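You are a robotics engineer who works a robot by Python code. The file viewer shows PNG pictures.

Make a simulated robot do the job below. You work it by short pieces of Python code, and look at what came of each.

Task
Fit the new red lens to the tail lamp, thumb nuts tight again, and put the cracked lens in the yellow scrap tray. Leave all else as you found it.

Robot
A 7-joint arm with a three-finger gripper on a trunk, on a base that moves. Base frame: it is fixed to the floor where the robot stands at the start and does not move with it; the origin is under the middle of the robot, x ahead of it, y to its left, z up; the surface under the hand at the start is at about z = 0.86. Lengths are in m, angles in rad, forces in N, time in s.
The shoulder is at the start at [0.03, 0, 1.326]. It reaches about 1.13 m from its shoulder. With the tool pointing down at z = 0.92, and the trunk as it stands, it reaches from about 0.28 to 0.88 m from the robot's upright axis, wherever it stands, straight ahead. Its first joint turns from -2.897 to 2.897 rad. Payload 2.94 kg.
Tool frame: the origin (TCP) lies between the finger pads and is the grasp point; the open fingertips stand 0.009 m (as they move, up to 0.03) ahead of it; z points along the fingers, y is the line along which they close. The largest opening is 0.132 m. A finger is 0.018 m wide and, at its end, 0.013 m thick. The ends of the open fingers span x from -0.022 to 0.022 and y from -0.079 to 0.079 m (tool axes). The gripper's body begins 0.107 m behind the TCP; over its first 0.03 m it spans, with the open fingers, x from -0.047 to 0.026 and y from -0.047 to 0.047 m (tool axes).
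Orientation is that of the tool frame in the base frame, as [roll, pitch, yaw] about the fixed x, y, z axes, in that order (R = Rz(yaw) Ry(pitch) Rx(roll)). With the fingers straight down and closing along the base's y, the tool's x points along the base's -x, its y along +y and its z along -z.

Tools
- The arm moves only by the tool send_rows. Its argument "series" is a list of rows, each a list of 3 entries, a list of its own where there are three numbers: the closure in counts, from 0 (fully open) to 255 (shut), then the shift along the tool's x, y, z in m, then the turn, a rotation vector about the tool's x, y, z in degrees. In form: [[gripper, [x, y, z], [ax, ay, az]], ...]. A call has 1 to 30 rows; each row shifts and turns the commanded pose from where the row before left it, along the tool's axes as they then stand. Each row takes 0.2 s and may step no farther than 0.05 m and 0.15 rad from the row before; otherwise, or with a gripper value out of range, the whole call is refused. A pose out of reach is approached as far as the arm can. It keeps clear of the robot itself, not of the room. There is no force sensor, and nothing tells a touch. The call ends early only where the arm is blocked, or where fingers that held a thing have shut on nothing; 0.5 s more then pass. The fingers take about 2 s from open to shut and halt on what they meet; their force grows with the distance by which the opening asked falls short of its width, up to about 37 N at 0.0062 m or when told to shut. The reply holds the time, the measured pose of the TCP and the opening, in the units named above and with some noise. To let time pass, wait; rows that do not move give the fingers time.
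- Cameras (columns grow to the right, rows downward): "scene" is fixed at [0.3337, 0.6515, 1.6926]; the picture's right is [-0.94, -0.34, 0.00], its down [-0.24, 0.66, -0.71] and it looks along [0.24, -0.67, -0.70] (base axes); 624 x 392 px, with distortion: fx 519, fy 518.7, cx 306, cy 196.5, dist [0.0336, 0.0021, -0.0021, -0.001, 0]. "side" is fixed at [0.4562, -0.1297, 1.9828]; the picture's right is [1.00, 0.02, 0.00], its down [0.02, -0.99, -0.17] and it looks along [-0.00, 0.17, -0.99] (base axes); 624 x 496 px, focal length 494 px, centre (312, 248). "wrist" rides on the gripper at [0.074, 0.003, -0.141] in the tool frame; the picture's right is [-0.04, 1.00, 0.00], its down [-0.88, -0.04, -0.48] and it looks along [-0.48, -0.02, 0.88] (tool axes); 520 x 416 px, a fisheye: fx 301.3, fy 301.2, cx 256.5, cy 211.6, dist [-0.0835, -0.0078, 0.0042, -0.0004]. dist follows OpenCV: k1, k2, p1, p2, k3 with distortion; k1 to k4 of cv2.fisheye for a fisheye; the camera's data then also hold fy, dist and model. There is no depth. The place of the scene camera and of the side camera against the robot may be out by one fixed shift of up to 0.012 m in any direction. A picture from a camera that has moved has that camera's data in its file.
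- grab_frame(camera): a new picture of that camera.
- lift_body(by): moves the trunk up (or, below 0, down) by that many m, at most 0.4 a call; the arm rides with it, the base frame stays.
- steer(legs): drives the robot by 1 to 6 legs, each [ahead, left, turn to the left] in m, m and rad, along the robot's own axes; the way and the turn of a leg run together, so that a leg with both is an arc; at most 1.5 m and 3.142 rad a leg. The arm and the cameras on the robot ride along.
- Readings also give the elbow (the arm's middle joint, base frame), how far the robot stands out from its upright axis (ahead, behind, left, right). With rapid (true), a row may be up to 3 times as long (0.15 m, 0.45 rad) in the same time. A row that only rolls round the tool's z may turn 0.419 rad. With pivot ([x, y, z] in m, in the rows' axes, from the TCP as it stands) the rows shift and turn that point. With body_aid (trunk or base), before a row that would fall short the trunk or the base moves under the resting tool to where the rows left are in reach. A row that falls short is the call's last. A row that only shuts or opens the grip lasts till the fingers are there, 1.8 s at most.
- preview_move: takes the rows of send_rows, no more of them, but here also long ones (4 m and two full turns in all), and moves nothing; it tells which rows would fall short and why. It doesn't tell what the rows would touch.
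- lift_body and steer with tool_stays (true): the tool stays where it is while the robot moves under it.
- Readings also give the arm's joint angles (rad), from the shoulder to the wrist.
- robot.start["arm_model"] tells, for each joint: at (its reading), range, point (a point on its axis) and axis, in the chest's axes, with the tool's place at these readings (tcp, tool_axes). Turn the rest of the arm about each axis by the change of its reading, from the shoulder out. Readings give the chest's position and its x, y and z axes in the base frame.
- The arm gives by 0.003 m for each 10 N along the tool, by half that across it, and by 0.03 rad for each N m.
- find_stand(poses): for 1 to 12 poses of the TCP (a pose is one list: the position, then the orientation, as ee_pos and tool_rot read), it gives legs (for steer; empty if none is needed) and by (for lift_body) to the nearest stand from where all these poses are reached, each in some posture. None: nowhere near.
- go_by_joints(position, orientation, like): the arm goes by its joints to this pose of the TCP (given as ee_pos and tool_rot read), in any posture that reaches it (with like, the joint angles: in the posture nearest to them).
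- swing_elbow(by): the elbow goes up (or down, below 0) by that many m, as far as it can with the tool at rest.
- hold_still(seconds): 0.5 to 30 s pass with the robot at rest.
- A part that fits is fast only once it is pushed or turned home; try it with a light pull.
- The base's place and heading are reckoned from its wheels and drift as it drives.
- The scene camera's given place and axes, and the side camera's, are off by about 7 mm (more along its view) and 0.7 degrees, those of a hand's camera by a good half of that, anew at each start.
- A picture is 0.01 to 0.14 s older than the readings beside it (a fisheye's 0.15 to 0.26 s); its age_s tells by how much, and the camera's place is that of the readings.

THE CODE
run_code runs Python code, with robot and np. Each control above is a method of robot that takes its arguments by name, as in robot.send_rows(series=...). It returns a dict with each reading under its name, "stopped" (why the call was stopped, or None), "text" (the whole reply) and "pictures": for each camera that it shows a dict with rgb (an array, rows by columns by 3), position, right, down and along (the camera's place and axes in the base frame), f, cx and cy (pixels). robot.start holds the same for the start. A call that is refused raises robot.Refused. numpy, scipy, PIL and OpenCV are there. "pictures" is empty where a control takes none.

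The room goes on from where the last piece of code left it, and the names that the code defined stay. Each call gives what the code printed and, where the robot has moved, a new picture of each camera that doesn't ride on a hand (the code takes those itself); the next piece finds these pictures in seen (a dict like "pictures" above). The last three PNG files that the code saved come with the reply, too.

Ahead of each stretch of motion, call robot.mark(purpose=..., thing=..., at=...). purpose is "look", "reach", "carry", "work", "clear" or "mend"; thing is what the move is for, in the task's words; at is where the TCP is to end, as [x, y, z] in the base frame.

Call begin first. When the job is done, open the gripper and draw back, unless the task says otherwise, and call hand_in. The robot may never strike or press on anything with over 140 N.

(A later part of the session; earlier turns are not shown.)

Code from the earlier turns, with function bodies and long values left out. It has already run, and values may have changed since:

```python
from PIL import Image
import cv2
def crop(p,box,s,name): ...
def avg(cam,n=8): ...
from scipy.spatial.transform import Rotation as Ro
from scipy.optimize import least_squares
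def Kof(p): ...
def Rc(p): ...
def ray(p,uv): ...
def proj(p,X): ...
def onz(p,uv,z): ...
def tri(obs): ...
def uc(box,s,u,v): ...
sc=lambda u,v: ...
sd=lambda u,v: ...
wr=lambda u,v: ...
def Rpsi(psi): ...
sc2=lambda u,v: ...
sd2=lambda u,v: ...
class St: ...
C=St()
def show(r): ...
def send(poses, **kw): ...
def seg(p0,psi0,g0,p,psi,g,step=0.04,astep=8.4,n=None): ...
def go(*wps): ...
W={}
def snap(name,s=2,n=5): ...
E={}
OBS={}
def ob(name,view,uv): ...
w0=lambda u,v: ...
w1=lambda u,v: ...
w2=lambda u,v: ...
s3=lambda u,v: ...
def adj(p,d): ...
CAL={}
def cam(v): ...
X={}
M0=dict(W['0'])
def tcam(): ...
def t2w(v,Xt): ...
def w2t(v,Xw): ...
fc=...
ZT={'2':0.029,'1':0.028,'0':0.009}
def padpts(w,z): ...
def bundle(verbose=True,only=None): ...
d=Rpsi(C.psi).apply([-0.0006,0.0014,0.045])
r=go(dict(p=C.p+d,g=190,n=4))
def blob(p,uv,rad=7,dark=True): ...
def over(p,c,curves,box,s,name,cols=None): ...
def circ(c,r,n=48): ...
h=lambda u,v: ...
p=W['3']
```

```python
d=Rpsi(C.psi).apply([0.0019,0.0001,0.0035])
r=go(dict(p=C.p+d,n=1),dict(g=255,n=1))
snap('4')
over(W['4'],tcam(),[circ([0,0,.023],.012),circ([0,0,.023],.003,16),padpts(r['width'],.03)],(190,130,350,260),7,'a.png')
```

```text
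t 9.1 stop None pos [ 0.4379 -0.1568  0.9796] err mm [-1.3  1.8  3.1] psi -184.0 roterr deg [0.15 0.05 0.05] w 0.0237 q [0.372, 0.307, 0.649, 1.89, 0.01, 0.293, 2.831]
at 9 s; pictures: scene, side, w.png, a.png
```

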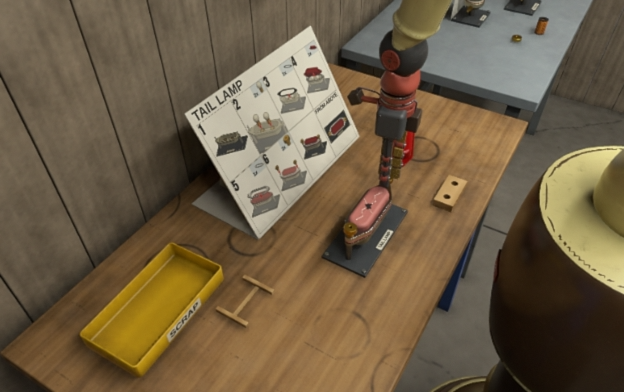

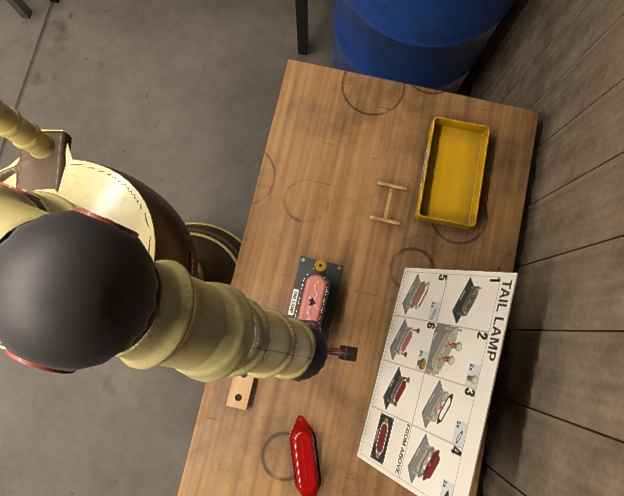

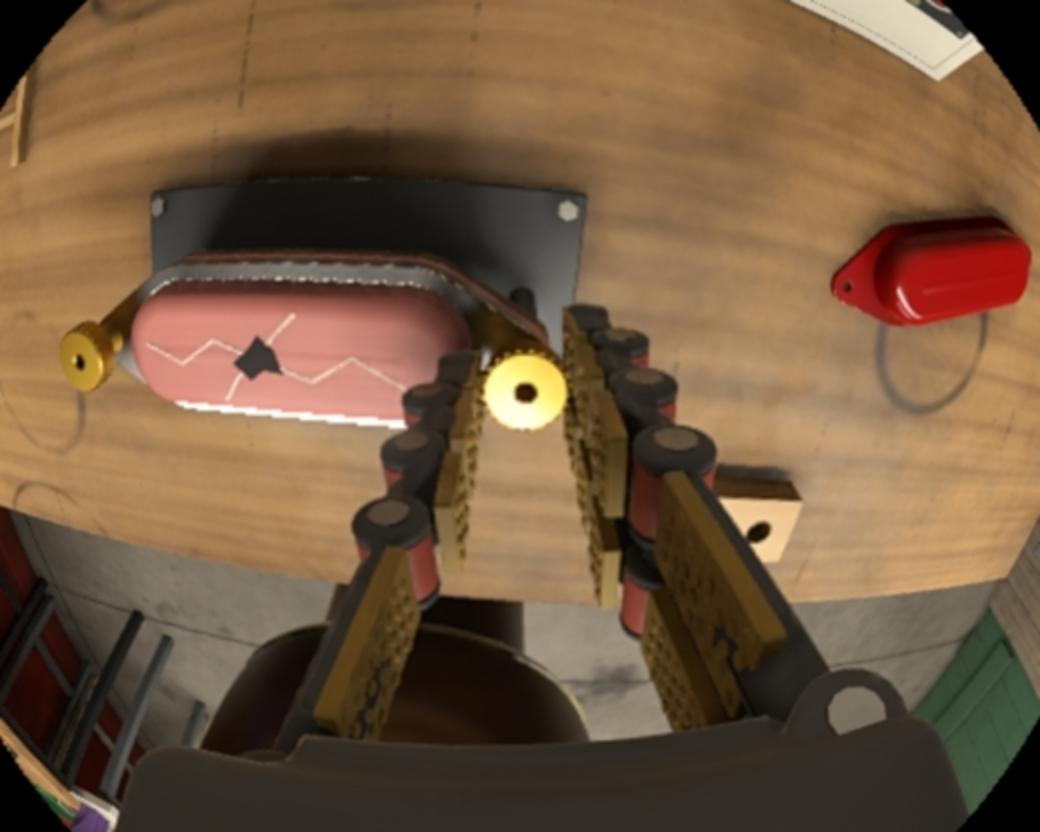

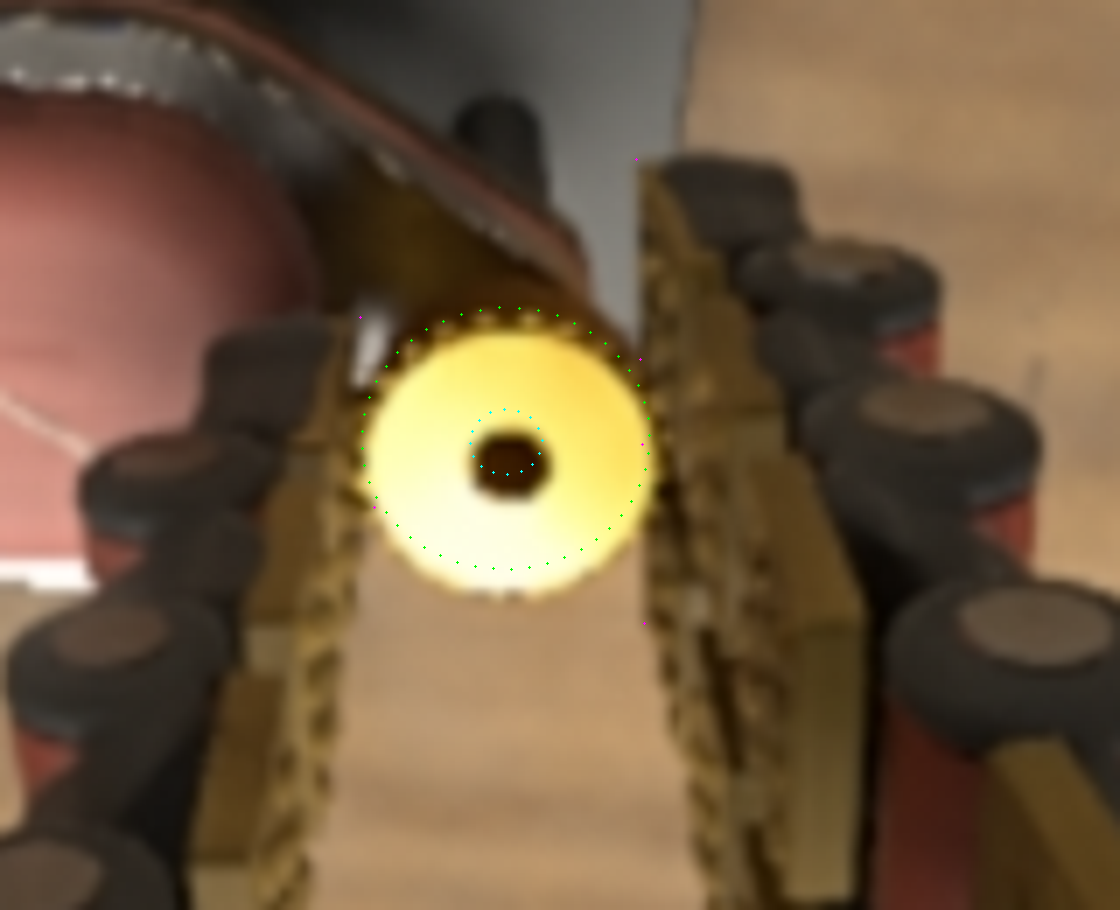

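```python
def pnp(v,pts,pr=True):
    ks=list(pts); Xs=np.array([X[k] for k in ks]); uv=np.array([pts[k] for k in ks])
    sig=np.r_[[.0015]*3,[.002]*3]
    def f(d):
        CAL[v]=d; return np.r_[d/sig,(proj(cam(v),Xs)-uv).ravel()/.35]
    r=least_squares(f,np.zeros(6),loss='soft_l1',f_scale=2,x_scale=1e-3); f(r.x)
    if pr:
        print(v,'d',np.round(r.x*1e3,1),{k:round(float(np.linalg.norm(proj(cam(v),X[k])-pts[k])),1) for k in ks})
        print(' tcp',t2w(v,[0,0,0]),'ee',W[v]['ee'],'cmd',W[v]['cp'],'z axis',t2w(v,[0,0,1])-t2w(v,[0,0,0]))
p=W['4']
pts=dict(nutA=uc((190,130),7,510,466),nutB=h(80,361.5),s3=h(157.5,205.5),s4=blob(p,h(568,210),8,False),lensh=h(848,286.5),sh2=h(938,80),crack=blob(p,h(257,358),15),c2=h(146,343),c3=h(294,314),c4=h(226,400),c5=h(351,359),c6=h(182,363))
pnp('4',pts); print(w2t('4',X['nutA']))
ob('s3','3',h(162,200))
for k,uv in pts.items(): ob(k,'4',uv)
print(C.r['text'])
```

```text
4 d [ 0.4 -0.   1.1 -1.4 -2.3 -0.4] {'nutA': 0.5, 'nutB': 0.3, 's3': 1.9, 's4': 0.2, 'lensh': 0.4, 'sh2': 0.3, 'crack': 0.4, 'c2': 0.1, 'c3': 0.2, 'c4': 0.8, 'c5': 0.3, 'c6': 0.2}
 tcp [ 0.4377 -0.1574  0.9791] ee [ 0.4379 -0.1568  0.9796] cmd [ 0.4392 -0.1586  0.9765] z axis [-0.0017  0.0053 -1.    ]
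[-0.0011  0.0002  0.0213]
t: 9.1
ee_pos: [0.4379, -0.1568, 0.9796]
tool_rot: [-3.139, 0.001, -0.069]
width: 0.0237
joint angles: [0.372, 0.307, 0.649, 1.89, 0.01, 0.293, 2.831]
elbow: [0.2853, -0.0977, 1.6325]
joints allow a turn about the tool's z of: [0.175, -5.76]
trunk travel left (down, up): [-0.389, 0.151]
robot x, y, heading: [-0.0025, -0.0016, 0.004]
stands out: [0.535, 0.27, 0.271, 0.27]
chest position: [0.0047, -0.0006, 1.3248]
chest axes: [[1.0, 0.0, -0.0035], [0.0, 1.0, 0.0004], [0.0035, -0.0004, 1.0]]
at 9 s; pictures: none, as the robot has not moved
```

```python
robot.mark(purpose='work',thing='near thumb nut',at=[0.437,-0.157,0.982])
r=go(dict(p=C.p+[-0.0007,0,0.001],psi=C.psi+8,n=1),dict(psi=-14,astep=23.5))
snap('5')
over(W['5'],tcam(),[circ([0,0,.023],.012),circ([0,0,.023],.003,16),padpts(r['width'],.03)],(190,130,350,260),7,'a.png')
```

```text
t 11.3 stop None pos [ 0.4371 -0.1575  0.9797] err mm [-1.4  1.1  2.2] psi -14.0 roterr deg [0.06 0.1  0.22] w 0.0237 q [0.375, 0.295, 0.667, 1.885, 0.01, 0.295, -0.143]
at 11 s; pictures: scene, side, w.png, a.png
```

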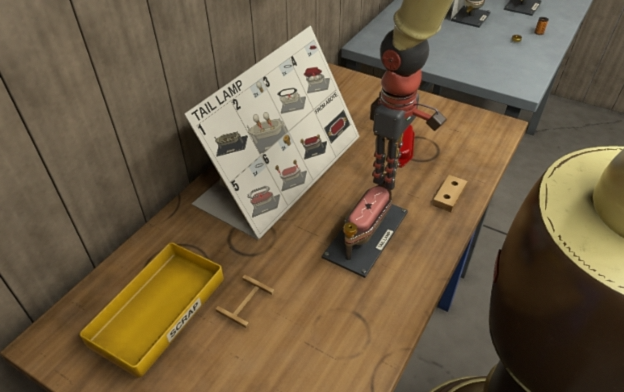

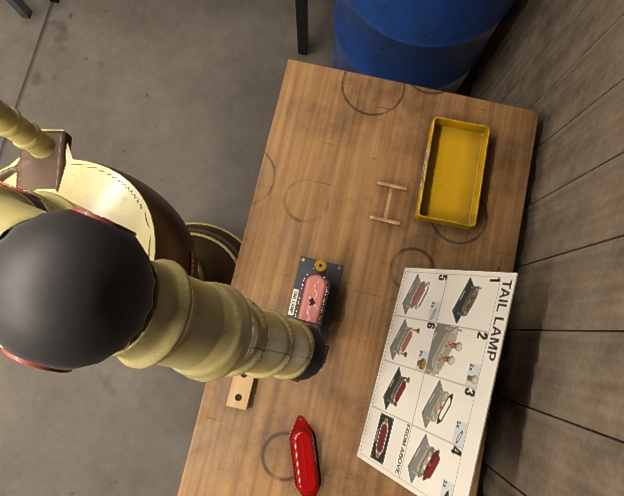

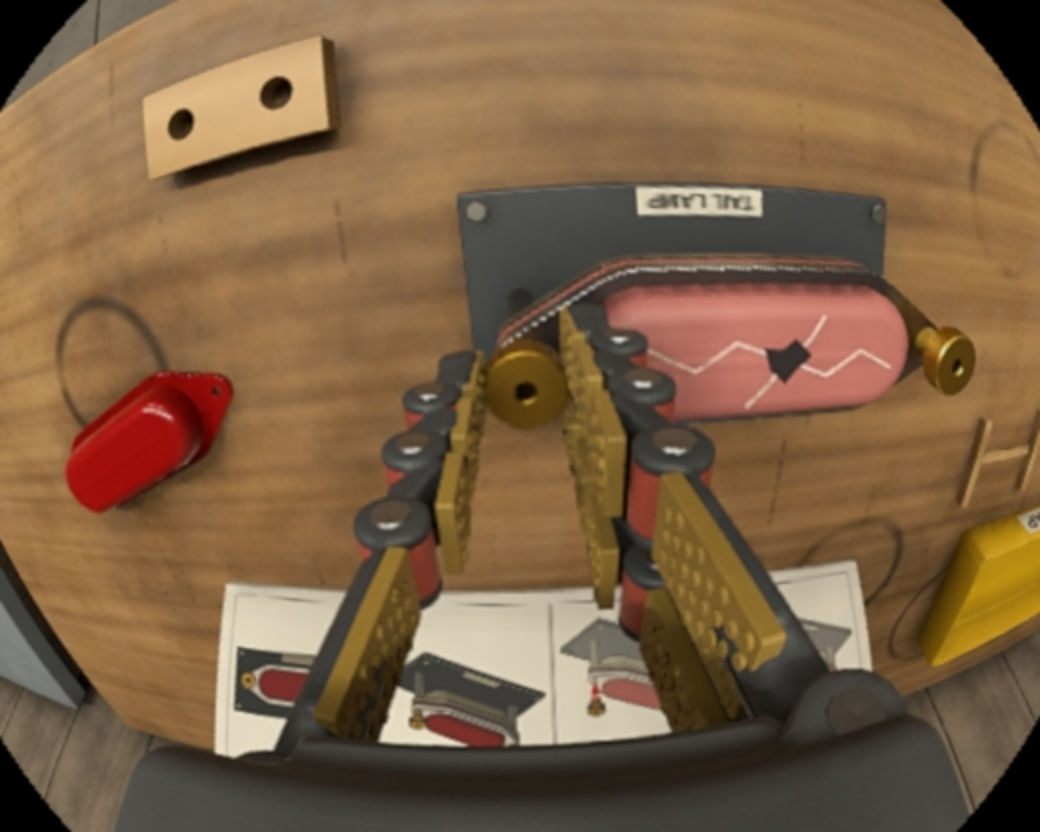

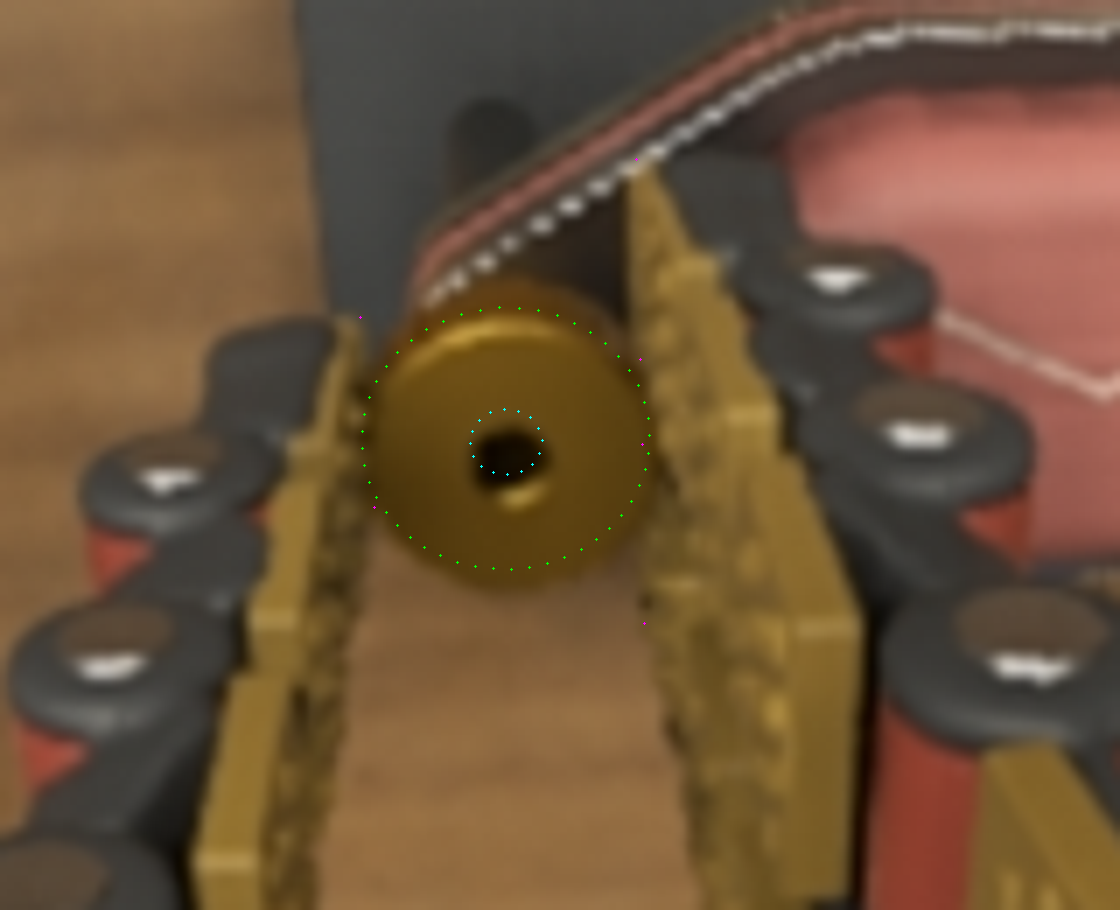

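```python
p=W['5']
pts=dict(nutB=h(957,366),s2=h(878,211),s1=blob(p,h(476,211),8,False),lensh=h(216,390),sh2=h(225,584),crack=blob(p,h(788,361),15),c2=h(891,368),c3=h(746,408),c4=h(826,316),c5=h(696,373),c6=h(862,350),h1=blob(p,h(276,92),12),h2=blob(p,h(180,123),11),b1=h(149,179),b2=h(143,99),b3=h(322,36),b4=h(330,130),r2=h(987,420),r1=h(964,506))
pnp('5',pts); print(w2t('5',X['nutA']))
for k,uv in pts.items(): ob(k,'5',uv)
r=go(dict(p=C.p+[0,0,0.001],psi=C.psi+8,n=1),dict(psi=142,astep=23.5))
snap('6')
over(W['6'],tcam(),[circ([0,0,.023],.012),circ([0,0,.023],.003,16),padpts(r['width'],.03)],(190,130,350,260),7,'a.png')
```

```text
5 d [ 0.8 -1.8 -1.2  3.5 -1.9  4.5] {'nutB': 0.4, 's2': 1.0, 's1': 1.2, 'lensh': 0.6, 'sh2': 0.6, 'crack': 0.8, 'c2': 0.5, 'c3': 0.1, 'c4': 0.5, 'c5': 0.7, 'c6': 1.0, 'h1': 0.2, 'h2': 0.4, 'b1': 0.7, 'b2': 0.8, 'b3': 0.7, 'b4': 1.7, 'r2': 1.1, 'r1': 0.7}
 tcp [ 0.435  -0.1581  0.9799] ee [ 0.4371 -0.1575  0.9797] cmd [ 0.4385 -0.1586  0.9775] z axis [-0.004   0.0025 -1.    ]
[-0.0014  0.001   0.0221]
t 13.3 stop None pos [ 0.4382 -0.1571  0.9802] err mm [-0.3  1.5  1.7] psi 142.0 roterr deg [-0.09  0.22  0.01] w 0.0237 q [0.372, 0.286, 0.679, 1.874, -0.005, 0.3, -2.847]
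at 13 s; pictures: scene, side, w.png, a.png
```

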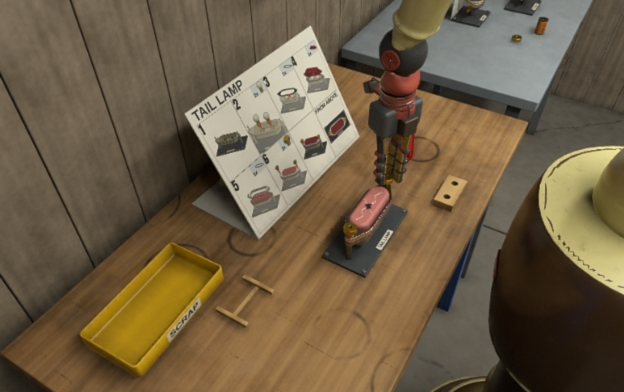

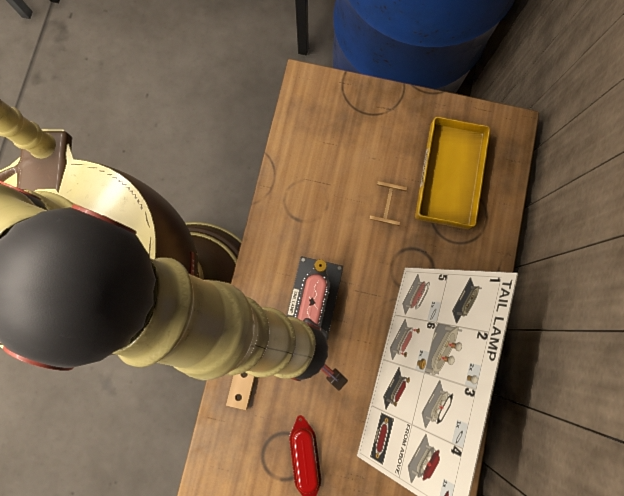

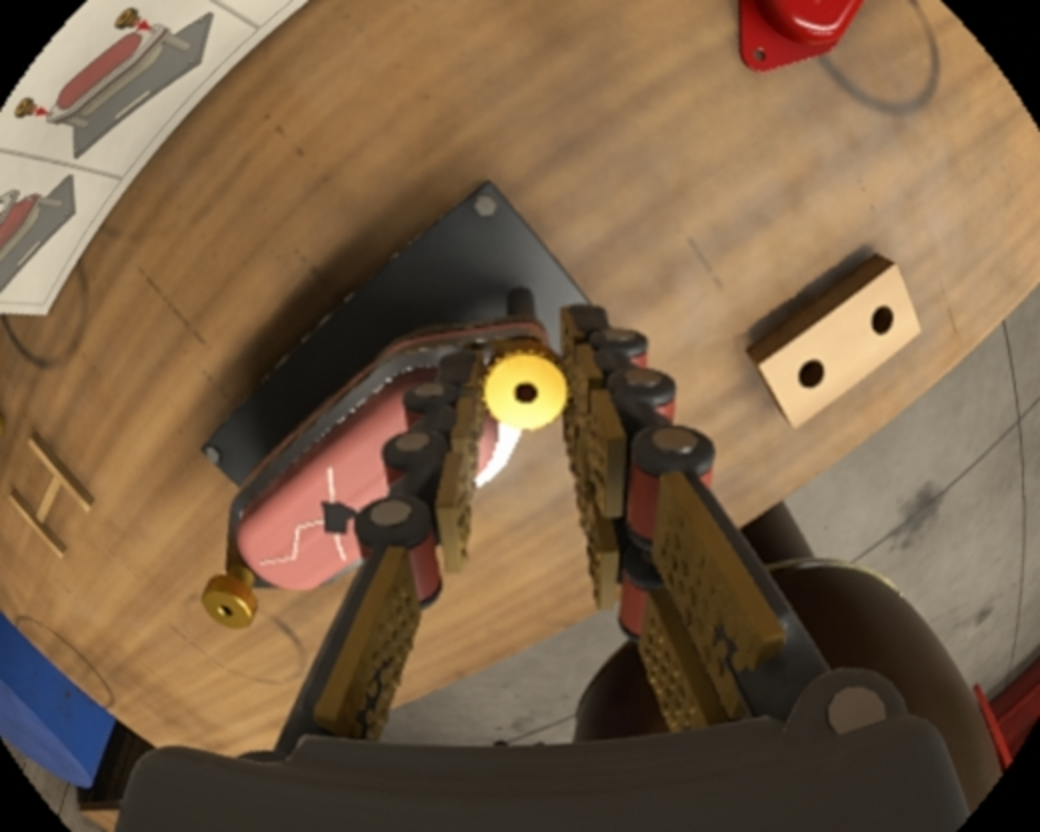

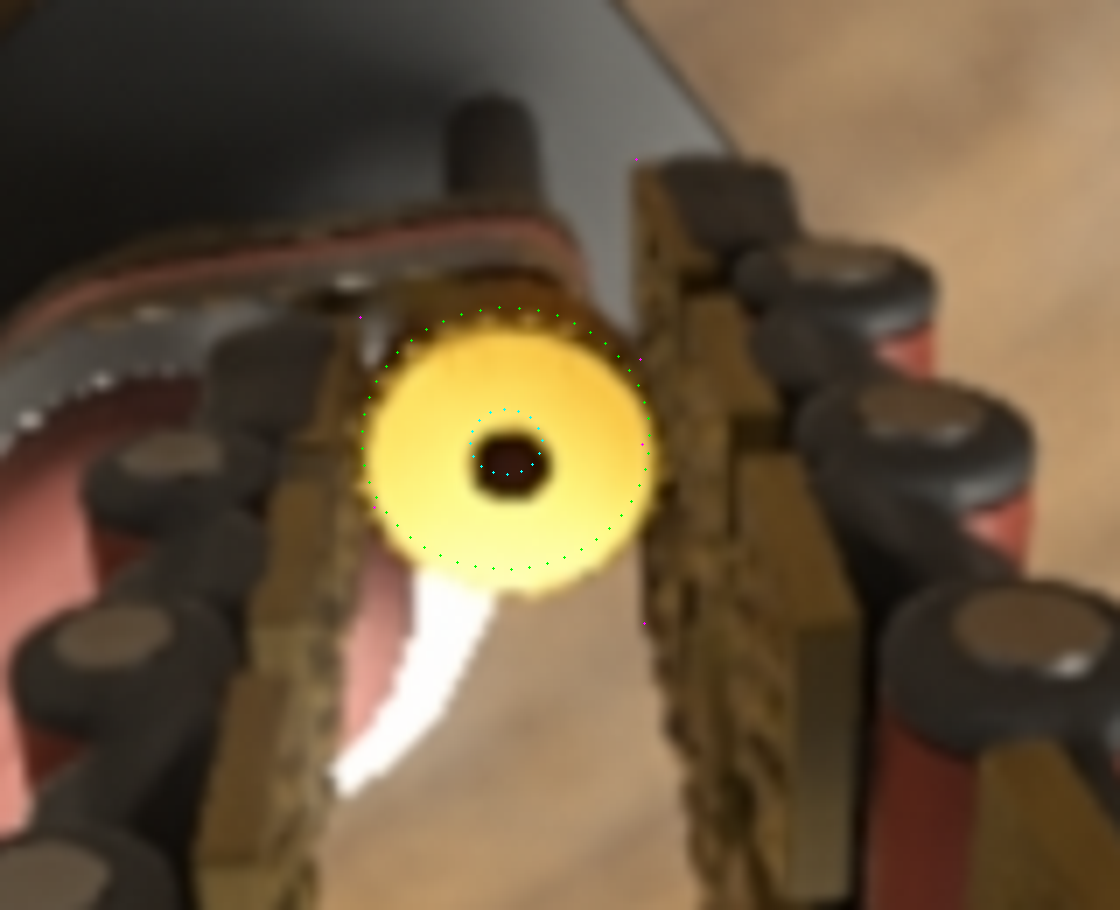

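```python
p=W['6']
pts=dict(nutB=h(225,610),s3=h(211.5,455.5),s4=blob(p,h(485,205),8,False),lensh=h(760,54),c2=h(260,565),c3=h(330,467),c4=h(345,560),c6=h(295,558),h1=blob(p,h(811,373),10),h2=blob(p,h(882,319),9),b1=h(893,264),b2=h(921,331),b3=h(795,428),b4=h(757,364),r2=h(91,508),r1=h(29,440),r3=h(63,556),r4=h(10,495))
for k,uv in pts.items(): ob(k,'6',uv)
for v in '234': OBS['s3'].pop(v,None)
bundle(only=['nutA','nutB','h1','h2','lensh','lensh2','crack','c5','s1','s2','s3','s4','sh2','r1','r2','r3','r4'])
for v in W: print(v,'tcp',t2w(v,[0,0,0]),W[v]['ee'],W[v]['cp'],'nutA in tool',w2t(v,X['nutA']),t2w(v,[0,0,1])-t2w(v,[0,0,0]))
crop(W['6'],(0,0,130,160),7,'a.png')
crop(W['5'],(420,120,500,210),12,'b.png')
```

```text
nutA [ 0.4374 -0.1578  0.9582] sd [0.4 0.4 0.9] {'scene': 0.6, 'side': 0.1, '1': 0.2, '2': 0.1, '3': 0.2, '4': 0.4}
nutB [0.4719 0.0024 0.9575] sd [0.6 0.7 0.9] {'scene': 0.1, 'side': 0.1, '0': 1.3, '2': 0.1, '3': 0.3, '4': 0.2, '5': 0.1, '6': 0.5}
h1 [ 0.3104 -0.2255  0.8778] sd [0.5 0.5 1.1] {'scene': 0.3, 'side': 0.3, '0': 0.1, '1': 0.2, '5': 0.0, '6': 0.3}
h2 [ 0.2998 -0.2743  0.8779] sd [0.5 0.5 1. ] {'scene': 0.4, 'side': 0.3, '0': 0.0, '1': 0.3, '5': 0.2, '6': 0.1}
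lensh [ 0.4323 -0.3217  0.8606] sd [0.5 0.5 1.1] {'scene': 0.6, 'side': 0.3, '0': 0.3, '1': 0.1, '2': 0.3, '3': 0.5, '4': 0.2, '5': 0.2, '6': 0.6}
crack [ 0.4552 -0.0726  0.9477] sd [0.5 0.5 0.9] {'scene': 0.2, 'side': 0.1, '0': 0.5, '2': 0.1, '3': 0.2, '4': 0.1, '5': 0.3}
s1 [ 0.3928 -0.164   0.8676] sd [0.5 0.5 1.2] {'scene': 0.4, 'side': 0.2, '0': 0.1, '1': 0.5, '5': 0.3}
s2 [0.4328 0.0258 0.8668] sd [0.8 0.8 1.2] {'scene': 0.2, 'side': 0.5, '0': 0.1, '5': 0.4}
s3 [0.5162 0.0078 0.8682] sd [0.8 0.9 1.2] {'scene': 0.2, 'side': 0.3, '6': 0.2}
r1 [0.6534 0.1123 0.8645] sd [1.1 1.3 1.3] {'scene': 0.7, 'side': 0.1, '2': 0.7, '5': 0.6, '6': 0.4}
r2 [0.5855 0.1261 0.8639] sd [1.  1.2 1.3] {'scene': 0.4, 'side': 0.1, '2': 0.7, '3': 0.6, '5': 0.5, '6': 1.4}
r3 [0.6027 0.2075 0.8638] sd [1.2 1.5 1.5] {'scene': 0.4, 'side': 0.2, '6': 0.7}
r4 [0.6707 0.1943 0.8622] sd [1.3 1.5 1.5] {'scene': 0.2, 'side': 0.4, '6': 0.3}
lensh2 [ 0.4557 -0.4847  0.8598] sd [1.  1.  1.8] {'0': 0.1, '1': 0.1}
s4 [ 0.4753 -0.1814  0.869 ] sd [0.4 0.4 1.5] {'1': 0.7, '2': 0.1, 'side': 0.2, '3': 0.3, '4': 0.1, '6': 0.2}
c5 [ 0.4506 -0.1056  0.9486] sd [0.4 0.4 0.9] {'2': 0.2, 'scene': 0.6, 'side': 0.3, '3': 0.1, '4': 0.2, '5': 0.2}
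sh2 [ 0.5546 -0.3948  0.8621] sd [0.7 0.8 1.2] {'2': 0.6, '0': 0.4, 'side': 0.4, 'scene': 0.5, '3': 0.3, '4': 0.1, '5': 0.3}
mount [-2.5 -2.   4.6 -0.7 -2.7  8.5] [0.3 0.4 0.6 1.5 1.4 1.9]
0 [ 0.   0.1  0.3 -0.1  0.1  1.7] [0.5 0.5 0.5 1.3 1.2 1.3]
1 [ 0.6  0.8  1.1 -3.   2.4 -0.7] [0.5 0.6 0.6 1.8 1.5 1.3]
2 [-1.4 -1.3 -0.7  0.9  1.7 -2.1] [0.5 0.5 0.4 1.4 1.4 1.1]
3 [-0.2  1.2 -0.5 -0.1  1.8 -1.7] [0.4 0.4 0.4 1.3 1.3 1.1]
4 [ 0.2 -0.3  0.5  0.1 -0.2 -0.8] [0.4 0.4 0.4 1.3 1.2 1.1]
5 [ 0.7 -0.8 -0.5  3.9 -0.3  1.7] [0.4 0.5 0.4 2.2 1.2 1.1]
6 [ 11.1   0.2  -0.2  -0.8 -75.4 155.1] [0.7 0.4 0.4 1.3 2.3 1.2]
scene [ 6.8  8.  -1.2  6.   1.4 13.1] [3.  3.1 3.7 2.8 2.7 2.6]
side [  6.   -9.4  12.1 -13.7  -4.1   6.9] [3.8 3.6 2.7 3.4 3.5 2.4]
{'2': np.float64(0.029527871686250623), '1': np.float64(0.028958495351883225), '0': np.float64(0.008789787421375882)}
0 tcp [ 0.3194 -0.4203  1.1236] [ 0.3196 -0.4193  1.1241] [ 0.3196 -0.4193  1.1241] nutA in tool [-0.1177  0.2625  0.1655] [ 0.0001  0.0007 -1.    ]
1 tcp [ 0.3863 -0.2758  1.0868] [ 0.3856 -0.2752  1.0856] [ 0.385 -0.275  1.085] nutA in tool [0.1125 0.0638 0.1278] [-0.0011 -0.0059 -1.    ]
2 tcp [ 0.438  -0.1561  1.0264] [ 0.4376 -0.1566  1.027 ] [ 0.438 -0.157  1.025] nutA in tool [-0.0004  0.0018  0.0682] [-0.0013  0.0011 -1.    ]
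3 tcp [ 0.4354 -0.1571  0.9843] [ 0.437  -0.157   0.9825] [ 0.4373 -0.1584  0.98  ] nutA in tool [0.0019 0.0006 0.026 ] [ 0.0003  0.0007 -1.    ]
4 tcp [ 0.4384 -0.1576  0.9794] [ 0.4379 -0.1568  0.9796] [ 0.4392 -0.1586  0.9765] nutA in tool [-0.001   0.0003  0.0211] [-0.0005  0.0036 -1.    ]
5 tcp [ 0.4362 -0.1583  0.9797] [ 0.4371 -0.1575  0.9797] [ 0.4385 -0.1586  0.9775] nutA in tool [-0.0011  0.0008  0.0214] [-0.0044  0.0027 -1.    ]
6 tcp [ 0.439  -0.1574  0.9801] [ 0.4382 -0.1571  0.9802] [ 0.4385 -0.1586  0.9785] nutA in tool [-0.0009  0.0012  0.0218] [-0.0074 -0.0071 -0.9999]
at 13 s; pictures: a.png, b.png
```

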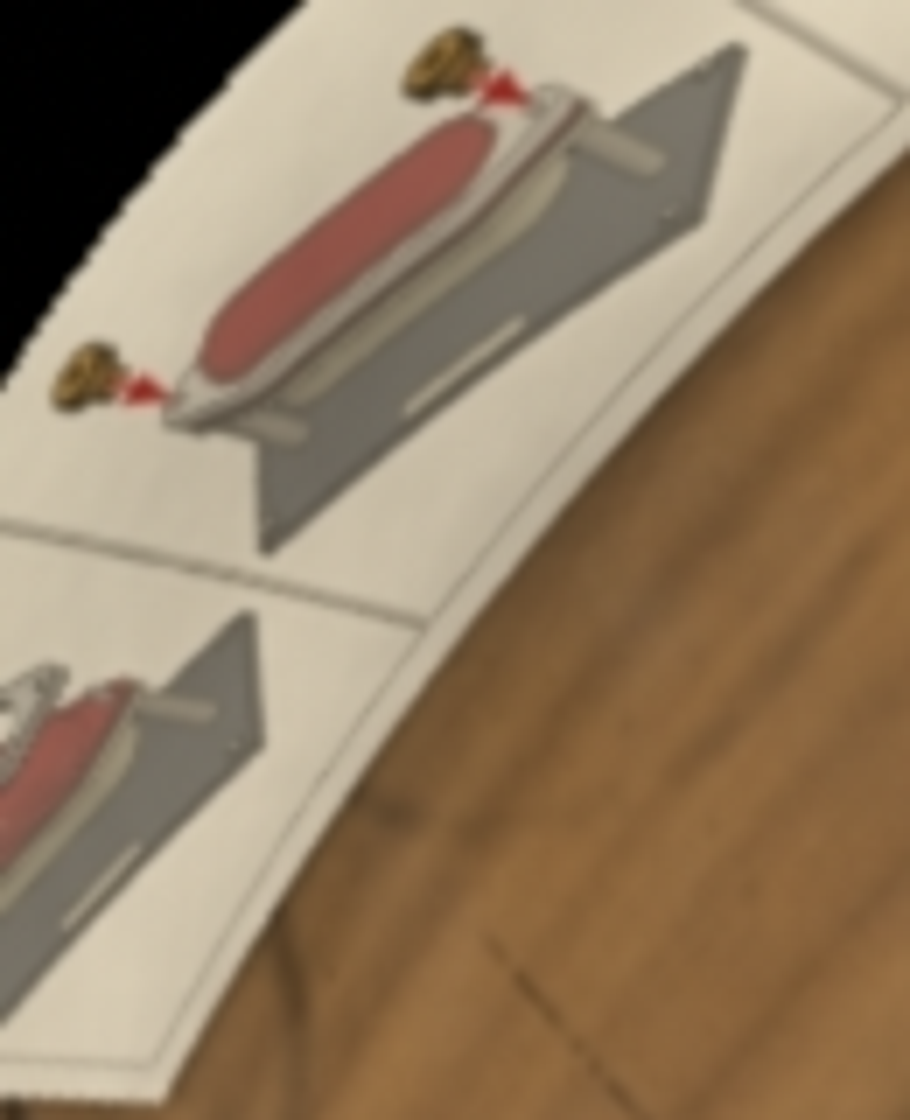

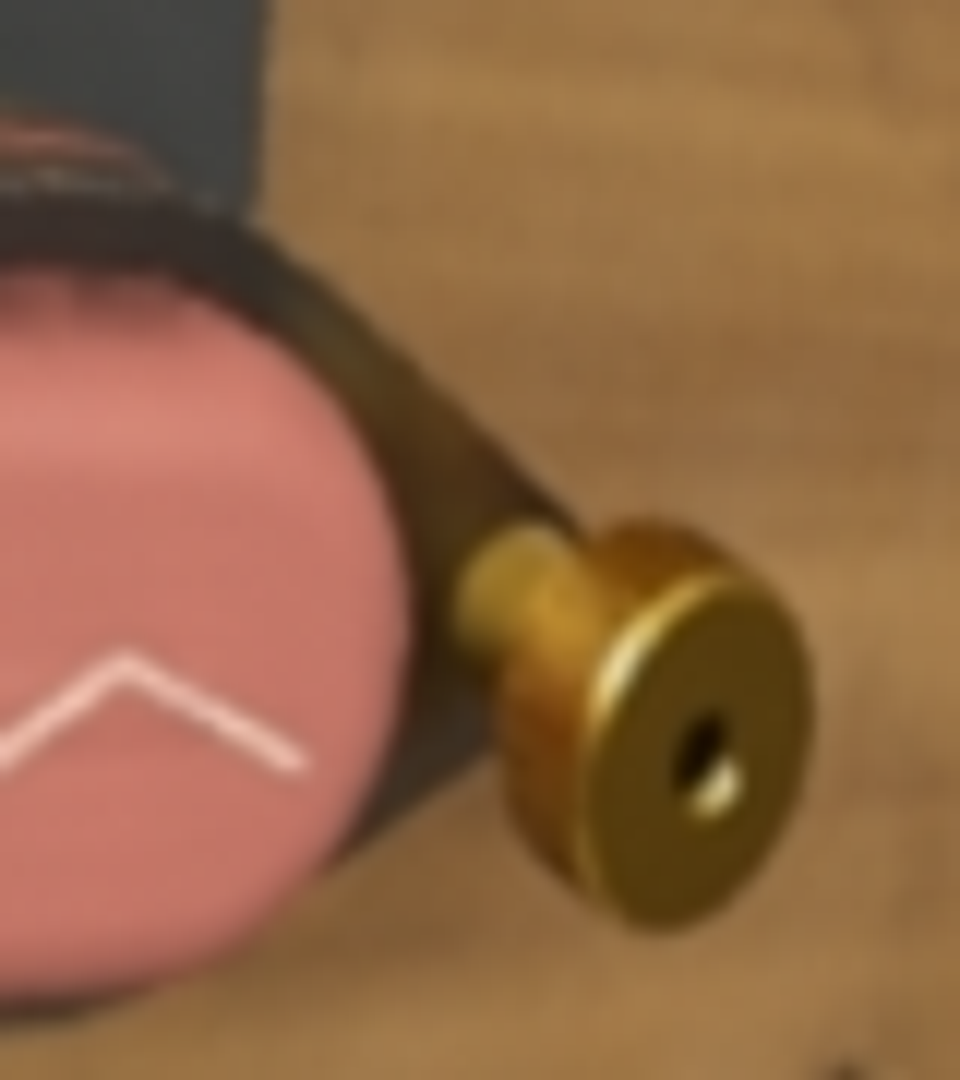

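```python
print(W['6']['age_s'])
for v in '456':
    c=cam(v); t=tcam(); R=Rc(c)@Rc(t).T; R0=Rc(W[v])@Rc(M0).T
    print(v,Ro.from_matrix(R).as_euler('xyz',degrees=True),Ro.from_matrix(R0).as_euler('xyz',degrees=True),np.degrees(W[v]['rot']))
for i in range(3):
    q=robot.grab_frame(camera='wrist')['pictures']['wrist']; print(q['age_s'],q['position'],np.abs(q['rgb'].astype(float)-W['6']['rgb']).mean())
crop(q,(0,0,520,416),2,'a.png')
print(C.r['pictures'].keys())
```

```text
0.245
4 [-179.7979    0.0399   -3.8998] [-179.8292    0.0479   -3.9375] [-179.8515    0.0573   -3.9534]
5 [179.9085  -0.2838 166.0788] [179.9506  -0.0592 166.169 ] [179.966   -0.1146 166.2151]
6 [179.4111  -0.0184 -47.747 ] [179.8362  -0.0102 -37.876 ] [179.7942   0.1146 -37.9871]
0.245 [ 0.4953 -0.2053  1.121 ] 9.851658037475346
0.245 [ 0.4953 -0.2053  1.121 ] 10.825722694773175
0.245 [ 0.4953 -0.2053  1.121 ] 10.750260416666666
dict_keys([])
at 13 s; pictures: a.png
```

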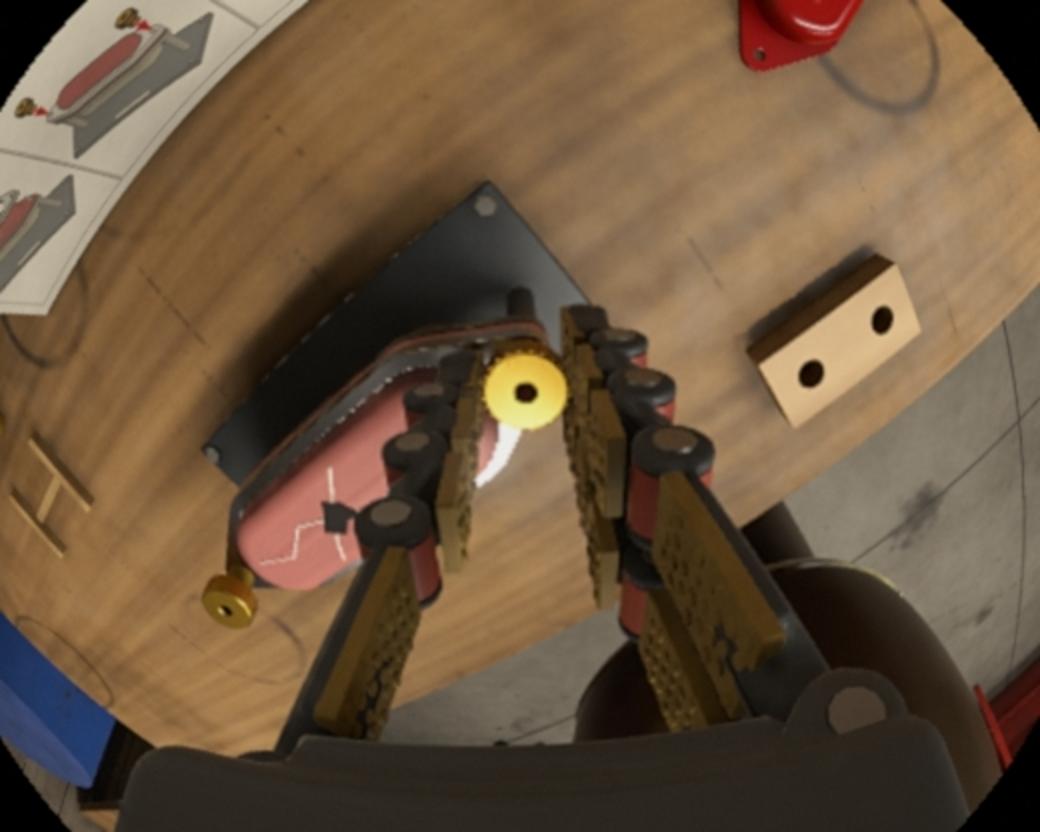

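```python
snap0=snap
def snap(name,s=2,n=5):
    C.r=robot.hold_still(seconds=0.5); show(C.r); return snap0(name,s,n)
snap('7')
from scipy.ndimage import map_coordinates, gaussian_filter
def patch(v,Xc,half,res,img=None):
    a=np.arange(-half,half+1)*res; gx,gy=np.meshgrid(a,a)
    Pw=np.c_[gx.ravel()+Xc[0],gy.ravel()+Xc[1],np.full(gx.size,Xc[2])]
    uv=proj(cam(v),Pw); im=W[v]['rgb'] if img is None else img
    return np.stack([map_coordinates(im[...,c].astype(np.float32),[uv[:,1],uv[:,0]],order=1) for c in range(3)],-1).reshape(len(a),len(a),3)
def track(v,keys,thr=0.85,srch=14):
    out={}
    for k in keys:
        u=proj(cam(v),X[k])
        if not(8<u[0]<512 and 8<u[1]<408): continue
        res=0.0004; big=patch(v,X[k],22+srch,res); cand=[]
        for v0,uv0 in OBS[k].items():
            if v0 in('scene','side',v): continue
            t=patch(v0,onz(cam(v0),uv0,X[k][2]),22,res)
            m=cv2.matchTemplate(big,t,cv2.TM_CCOEFF_NORMED); j,i=np.unravel_index(m.argmax(),m.shape)
            if m[j,i]>thr and 0<i<2*srch and 0<j<2*srch:
                dx=.5*(m[j,i-1]-m[j,i+1])/(m[j,i-1]-2*m[j,i]+m[j,i+1]); dy=.5*(m[j-1,i]-m[j+1,i])/(m[j-1,i]-2*m[j,i]+m[j+1,i])
                cand.append([(i+dx-srch)*res,(j+dy-srch)*res,0])
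        if cand: out[k]=proj(cam(v),X[k]+np.median(cand,0))
    return out
FIX=['s1','s2','s3','s4','h1','h2','b1','b2','b3','b4','sh2','r1','r2','r3','r4','lensh']
LENS=['crack','c2','c3','c4','c5','c6']
def loc(v,keys,add=True):
    pts=track(v,keys); pnp(v,pts)
    if add:
        for k,uv in pts.items():
            if np.linalg.norm(proj(cam(v),X[k])-uv)<1.5: ob(k,v,uv)
loc('7',FIX+LENS)
```

```text
t 13.8 stop None pos [ 0.4382 -0.1571  0.9802] err mm [-0.3  1.5  1.7] psi 142.0 roterr deg [-0.16  0.13  0.01] w 0.0237 q [0.37, 0.286, 0.679, 1.874, -0.005, 0.3, -2.847]
7 d [-0.8  0.  -0.5  0.2  5.  -1.4] {'s3': 0.5, 's4': 0.4, 'h1': 0.3, 'h2': 0.2, 'b1': 0.6, 'b2': 0.1, 'b3': 0.6, 'b4': 0.4, 'r2': 0.2, 'r3': 0.4, 'lensh': 0.8, 'crack': 0.3, 'c2': 1.0, 'c3': 0.4, 'c4': 0.5, 'c6': 0.3}
 tcp [ 0.4385 -0.1578  0.9802] ee [ 0.4382 -0.1571  0.9802] cmd [ 0.4385 -0.1586  0.9785] z axis [-0.0038 -0.0057 -1.    ]
at 14 s; pictures: scene, side, w.png
```

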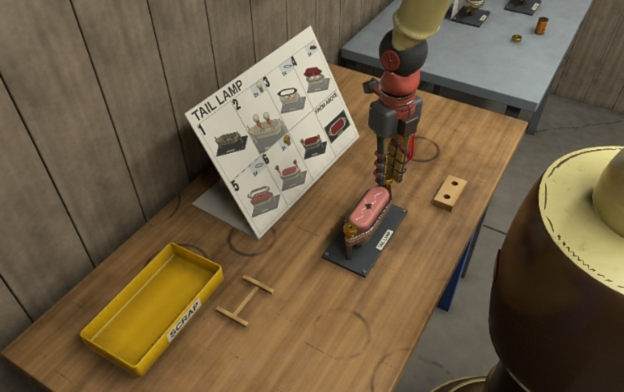

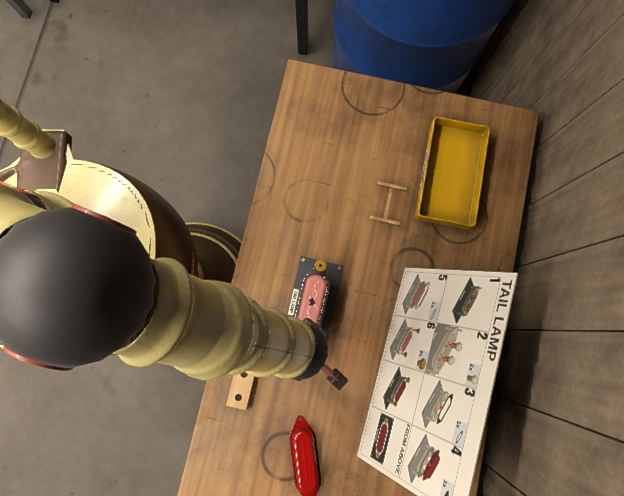

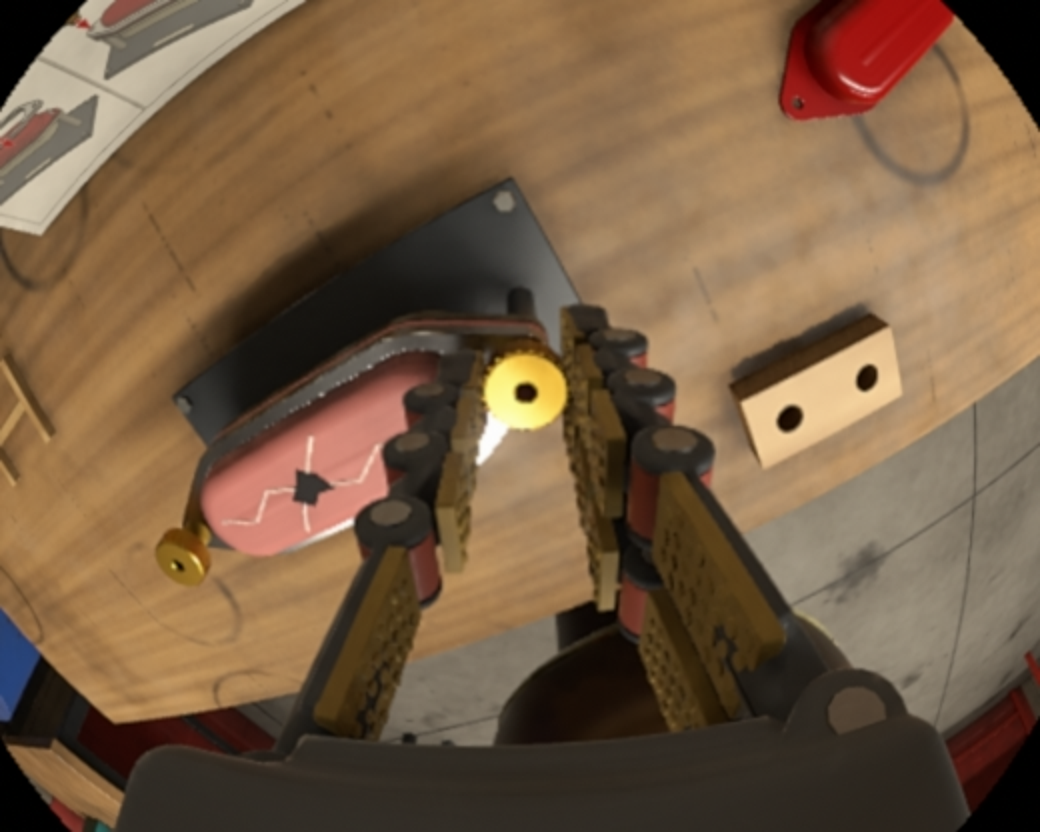

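```python
r=go(dict(g=192,n=1),dict(p=C.p+[-0.0003,-0.0002,-0.0005],psi=C.psi-8,n=1),dict(psi=-184,astep=23.5),dict(n=1),dict(g=255,n=1))
r=go(dict(p=C.p+[0,0,0.0012],psi=C.psi+8,n=1),dict(psi=134,astep=23.9),dict(p=C.p+[0,0,0.003],psi=142,n=1))
snap('8'); loc('8',FIX+LENS)
over(W['8'],tcam(),[circ([0,0,.023],.012),circ([0,0,.023],.003,16),padpts(r['width'],.03)],(190,130,350,260),7,'a.png')
```

```text
t 19.3 stop None pos [ 0.438  -0.1574  0.9806] err mm [-0.2  1.4  2.6] psi -184.0 roterr deg [ 0.15  0.05 -0.01] w 0.0237 q [0.374, 0.279, 0.693, 1.868, 0.016, 0.302, 2.824]
t 22.7 stop None pos [ 0.4375 -0.1568  0.9816] err mm [-0.7  2.   0.6] psi 142.0 roterr deg [0.22 0.04 0.24] w 0.0237 q [0.375, 0.26, 0.716, 1.855, 0.016, 0.305, -2.873]
t 23.2 stop None pos [ 0.4375 -0.1568  0.9816] err mm [-0.7  2.   0.6] psi 142.0 roterr deg [0.22 0.04 0.24] w 0.0237 q [0.375, 0.26, 0.716, 1.855, 0.017, 0.305, -2.875]
8 d [-0.8 -0.3 -0.1  0.8  4.2 -1.9] {'s3': 0.4, 's4': 0.5, 'h1': 0.3, 'h2': 0.2, 'b1': 0.8, 'b2': 0.1, 'b3': 0.6, 'b4': 0.3, 'r2': 0.1, 'r3': 0.4, 'lensh': 0.7, 'crack': 0.3, 'c2': 1.0, 'c3': 0.4, 'c4': 0.6, 'c6': 0.3}
 tcp [ 0.4377 -0.1574  0.9806] ee [ 0.4375 -0.1568  0.9816] cmd [ 0.4382 -0.1588  0.981 ] z axis [-0.0003  0.0003 -1.    ]
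at 23 s; pictures: scene, side, w.png, a.png
```

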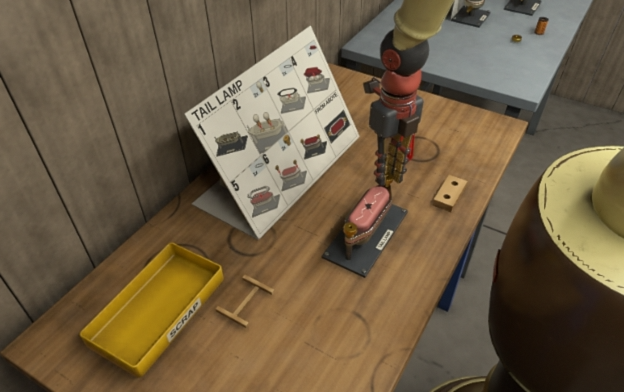

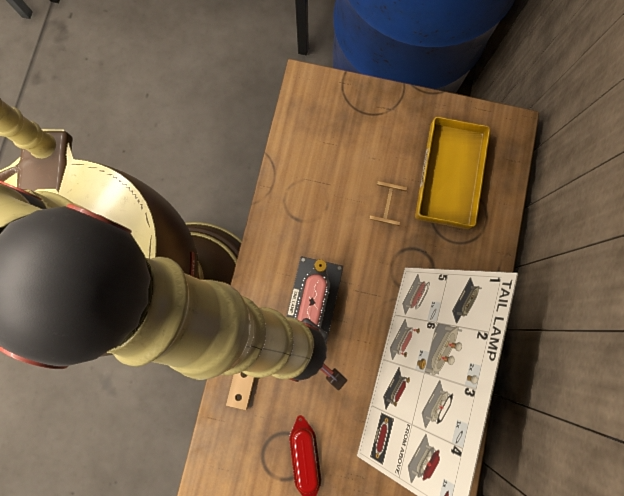

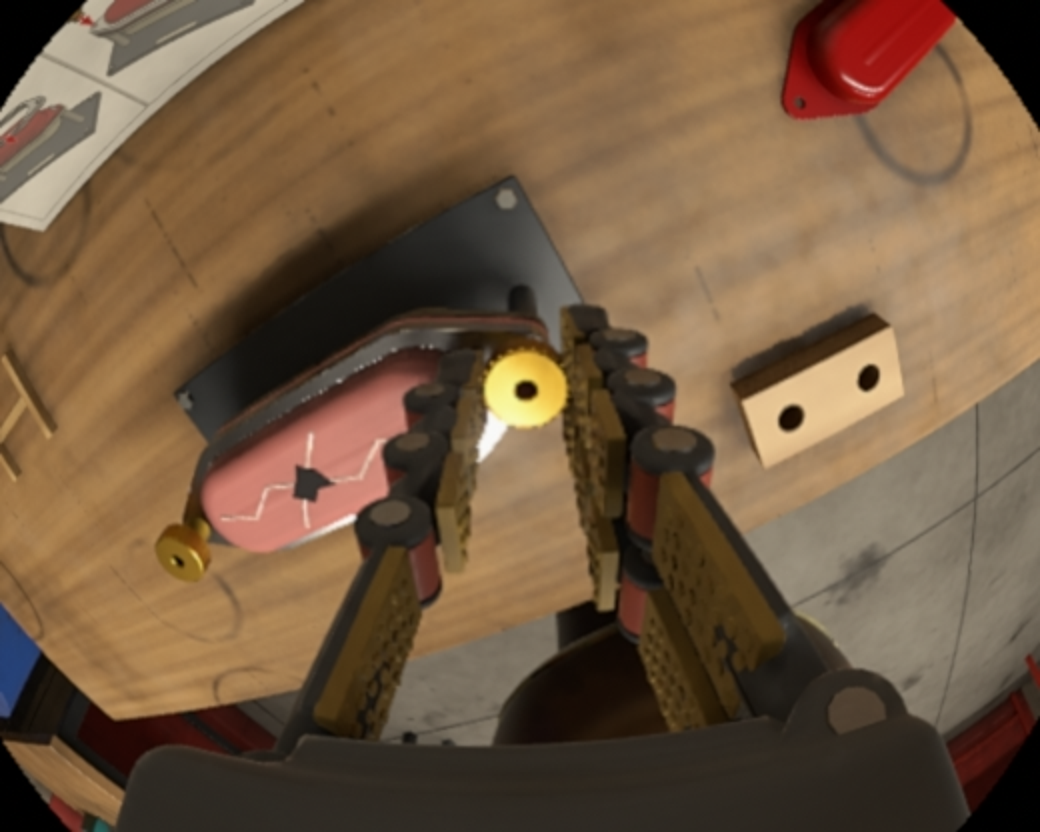

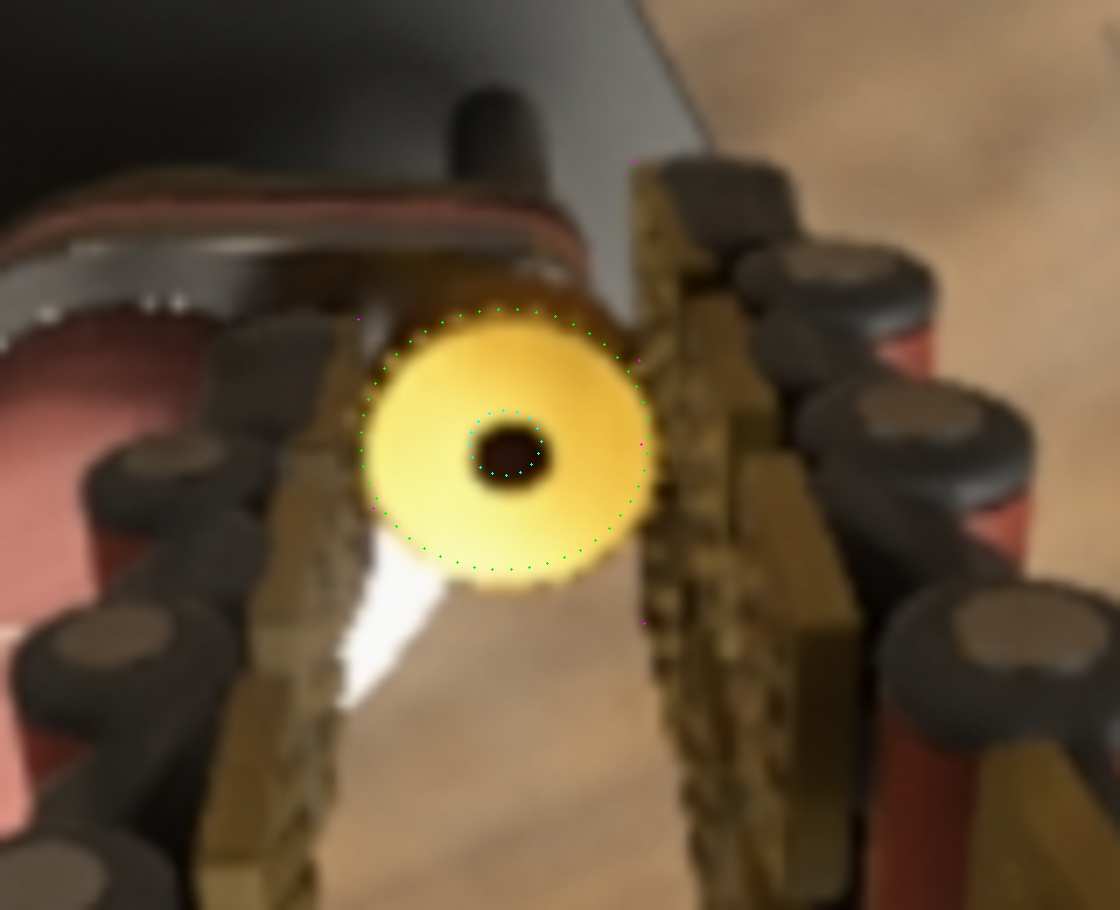

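```python
def unscrew(name,lo,hi,back=0.0023,pull=0.003):
    r=go(dict(p=C.p+[0,0,-back],n=1),dict(g=192,n=1),dict(psi=lo,astep=23.5),dict(n=1),dict(g=255,n=1))
    r=go(dict(p=C.p+[0,0,0.0012],psi=C.psi+8,n=1),dict(psi=hi-8,astep=23.9),dict(p=C.p+[0,0,pull],psi=hi,n=1))
    snap(name); loc(name,FIX+LENS,add=False)
    over(W[name],tcam(),[circ([0,0,.023],.012),circ([0,0,.023],.003,16),padpts(r['width'],.03)],(190,130,350,260),5,'w.png')
unscrew('9',-184,142)
```

```text
t 28.4 stop None pos [ 0.4379 -0.1567  0.9811] err mm [-0.3  2.1  2.4] psi -184.0 roterr deg [0.05 0.23 0.22] w 0.0237 q [0.374, 0.304, 0.651, 1.892, 0.003, 0.293, 2.831]
t 31.9 stop None pos [ 0.4381 -0.1573  0.9819] err mm [-0.1  1.5  0.2] psi 142.0 roterr deg [-0.04  0.1   0.41] w 0.0237 q [0.374, 0.281, 0.681, 1.878, 0.007, 0.297, -2.866]
t 32.4 stop None pos [ 0.4381 -0.1573  0.9819] err mm [-0.1  1.5  0.2] psi 142.0 roterr deg [-0.04  0.1   0.41] w 0.0237 q [0.374, 0.281, 0.681, 1.878, 0.007, 0.297, -2.866]
9 d [-1.5  0.6  0.7 -0.1  4.4 -0.1] {'s3': 0.4, 's4': 0.4, 'h1': 0.2, 'h2': 0.2, 'b1': 0.6, 'b2': 0.1, 'b3': 0.7, 'b4': 0.4, 'r2': 0.3, 'r3': 0.4, 'lensh': 0.6, 'crack': 0.3, 'c2': 1.1, 'c3': 0.5, 'c4': 0.6, 'c6': 0.3}
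 tcp [ 0.4381 -0.1575  0.9805] ee [ 0.4381 -0.1573  0.9819] cmd [ 0.4382 -0.1588  0.9817] z axis [-0.0028 -0.0022 -1.    ]
at 32 s; pictures: scene, side, w.png
```

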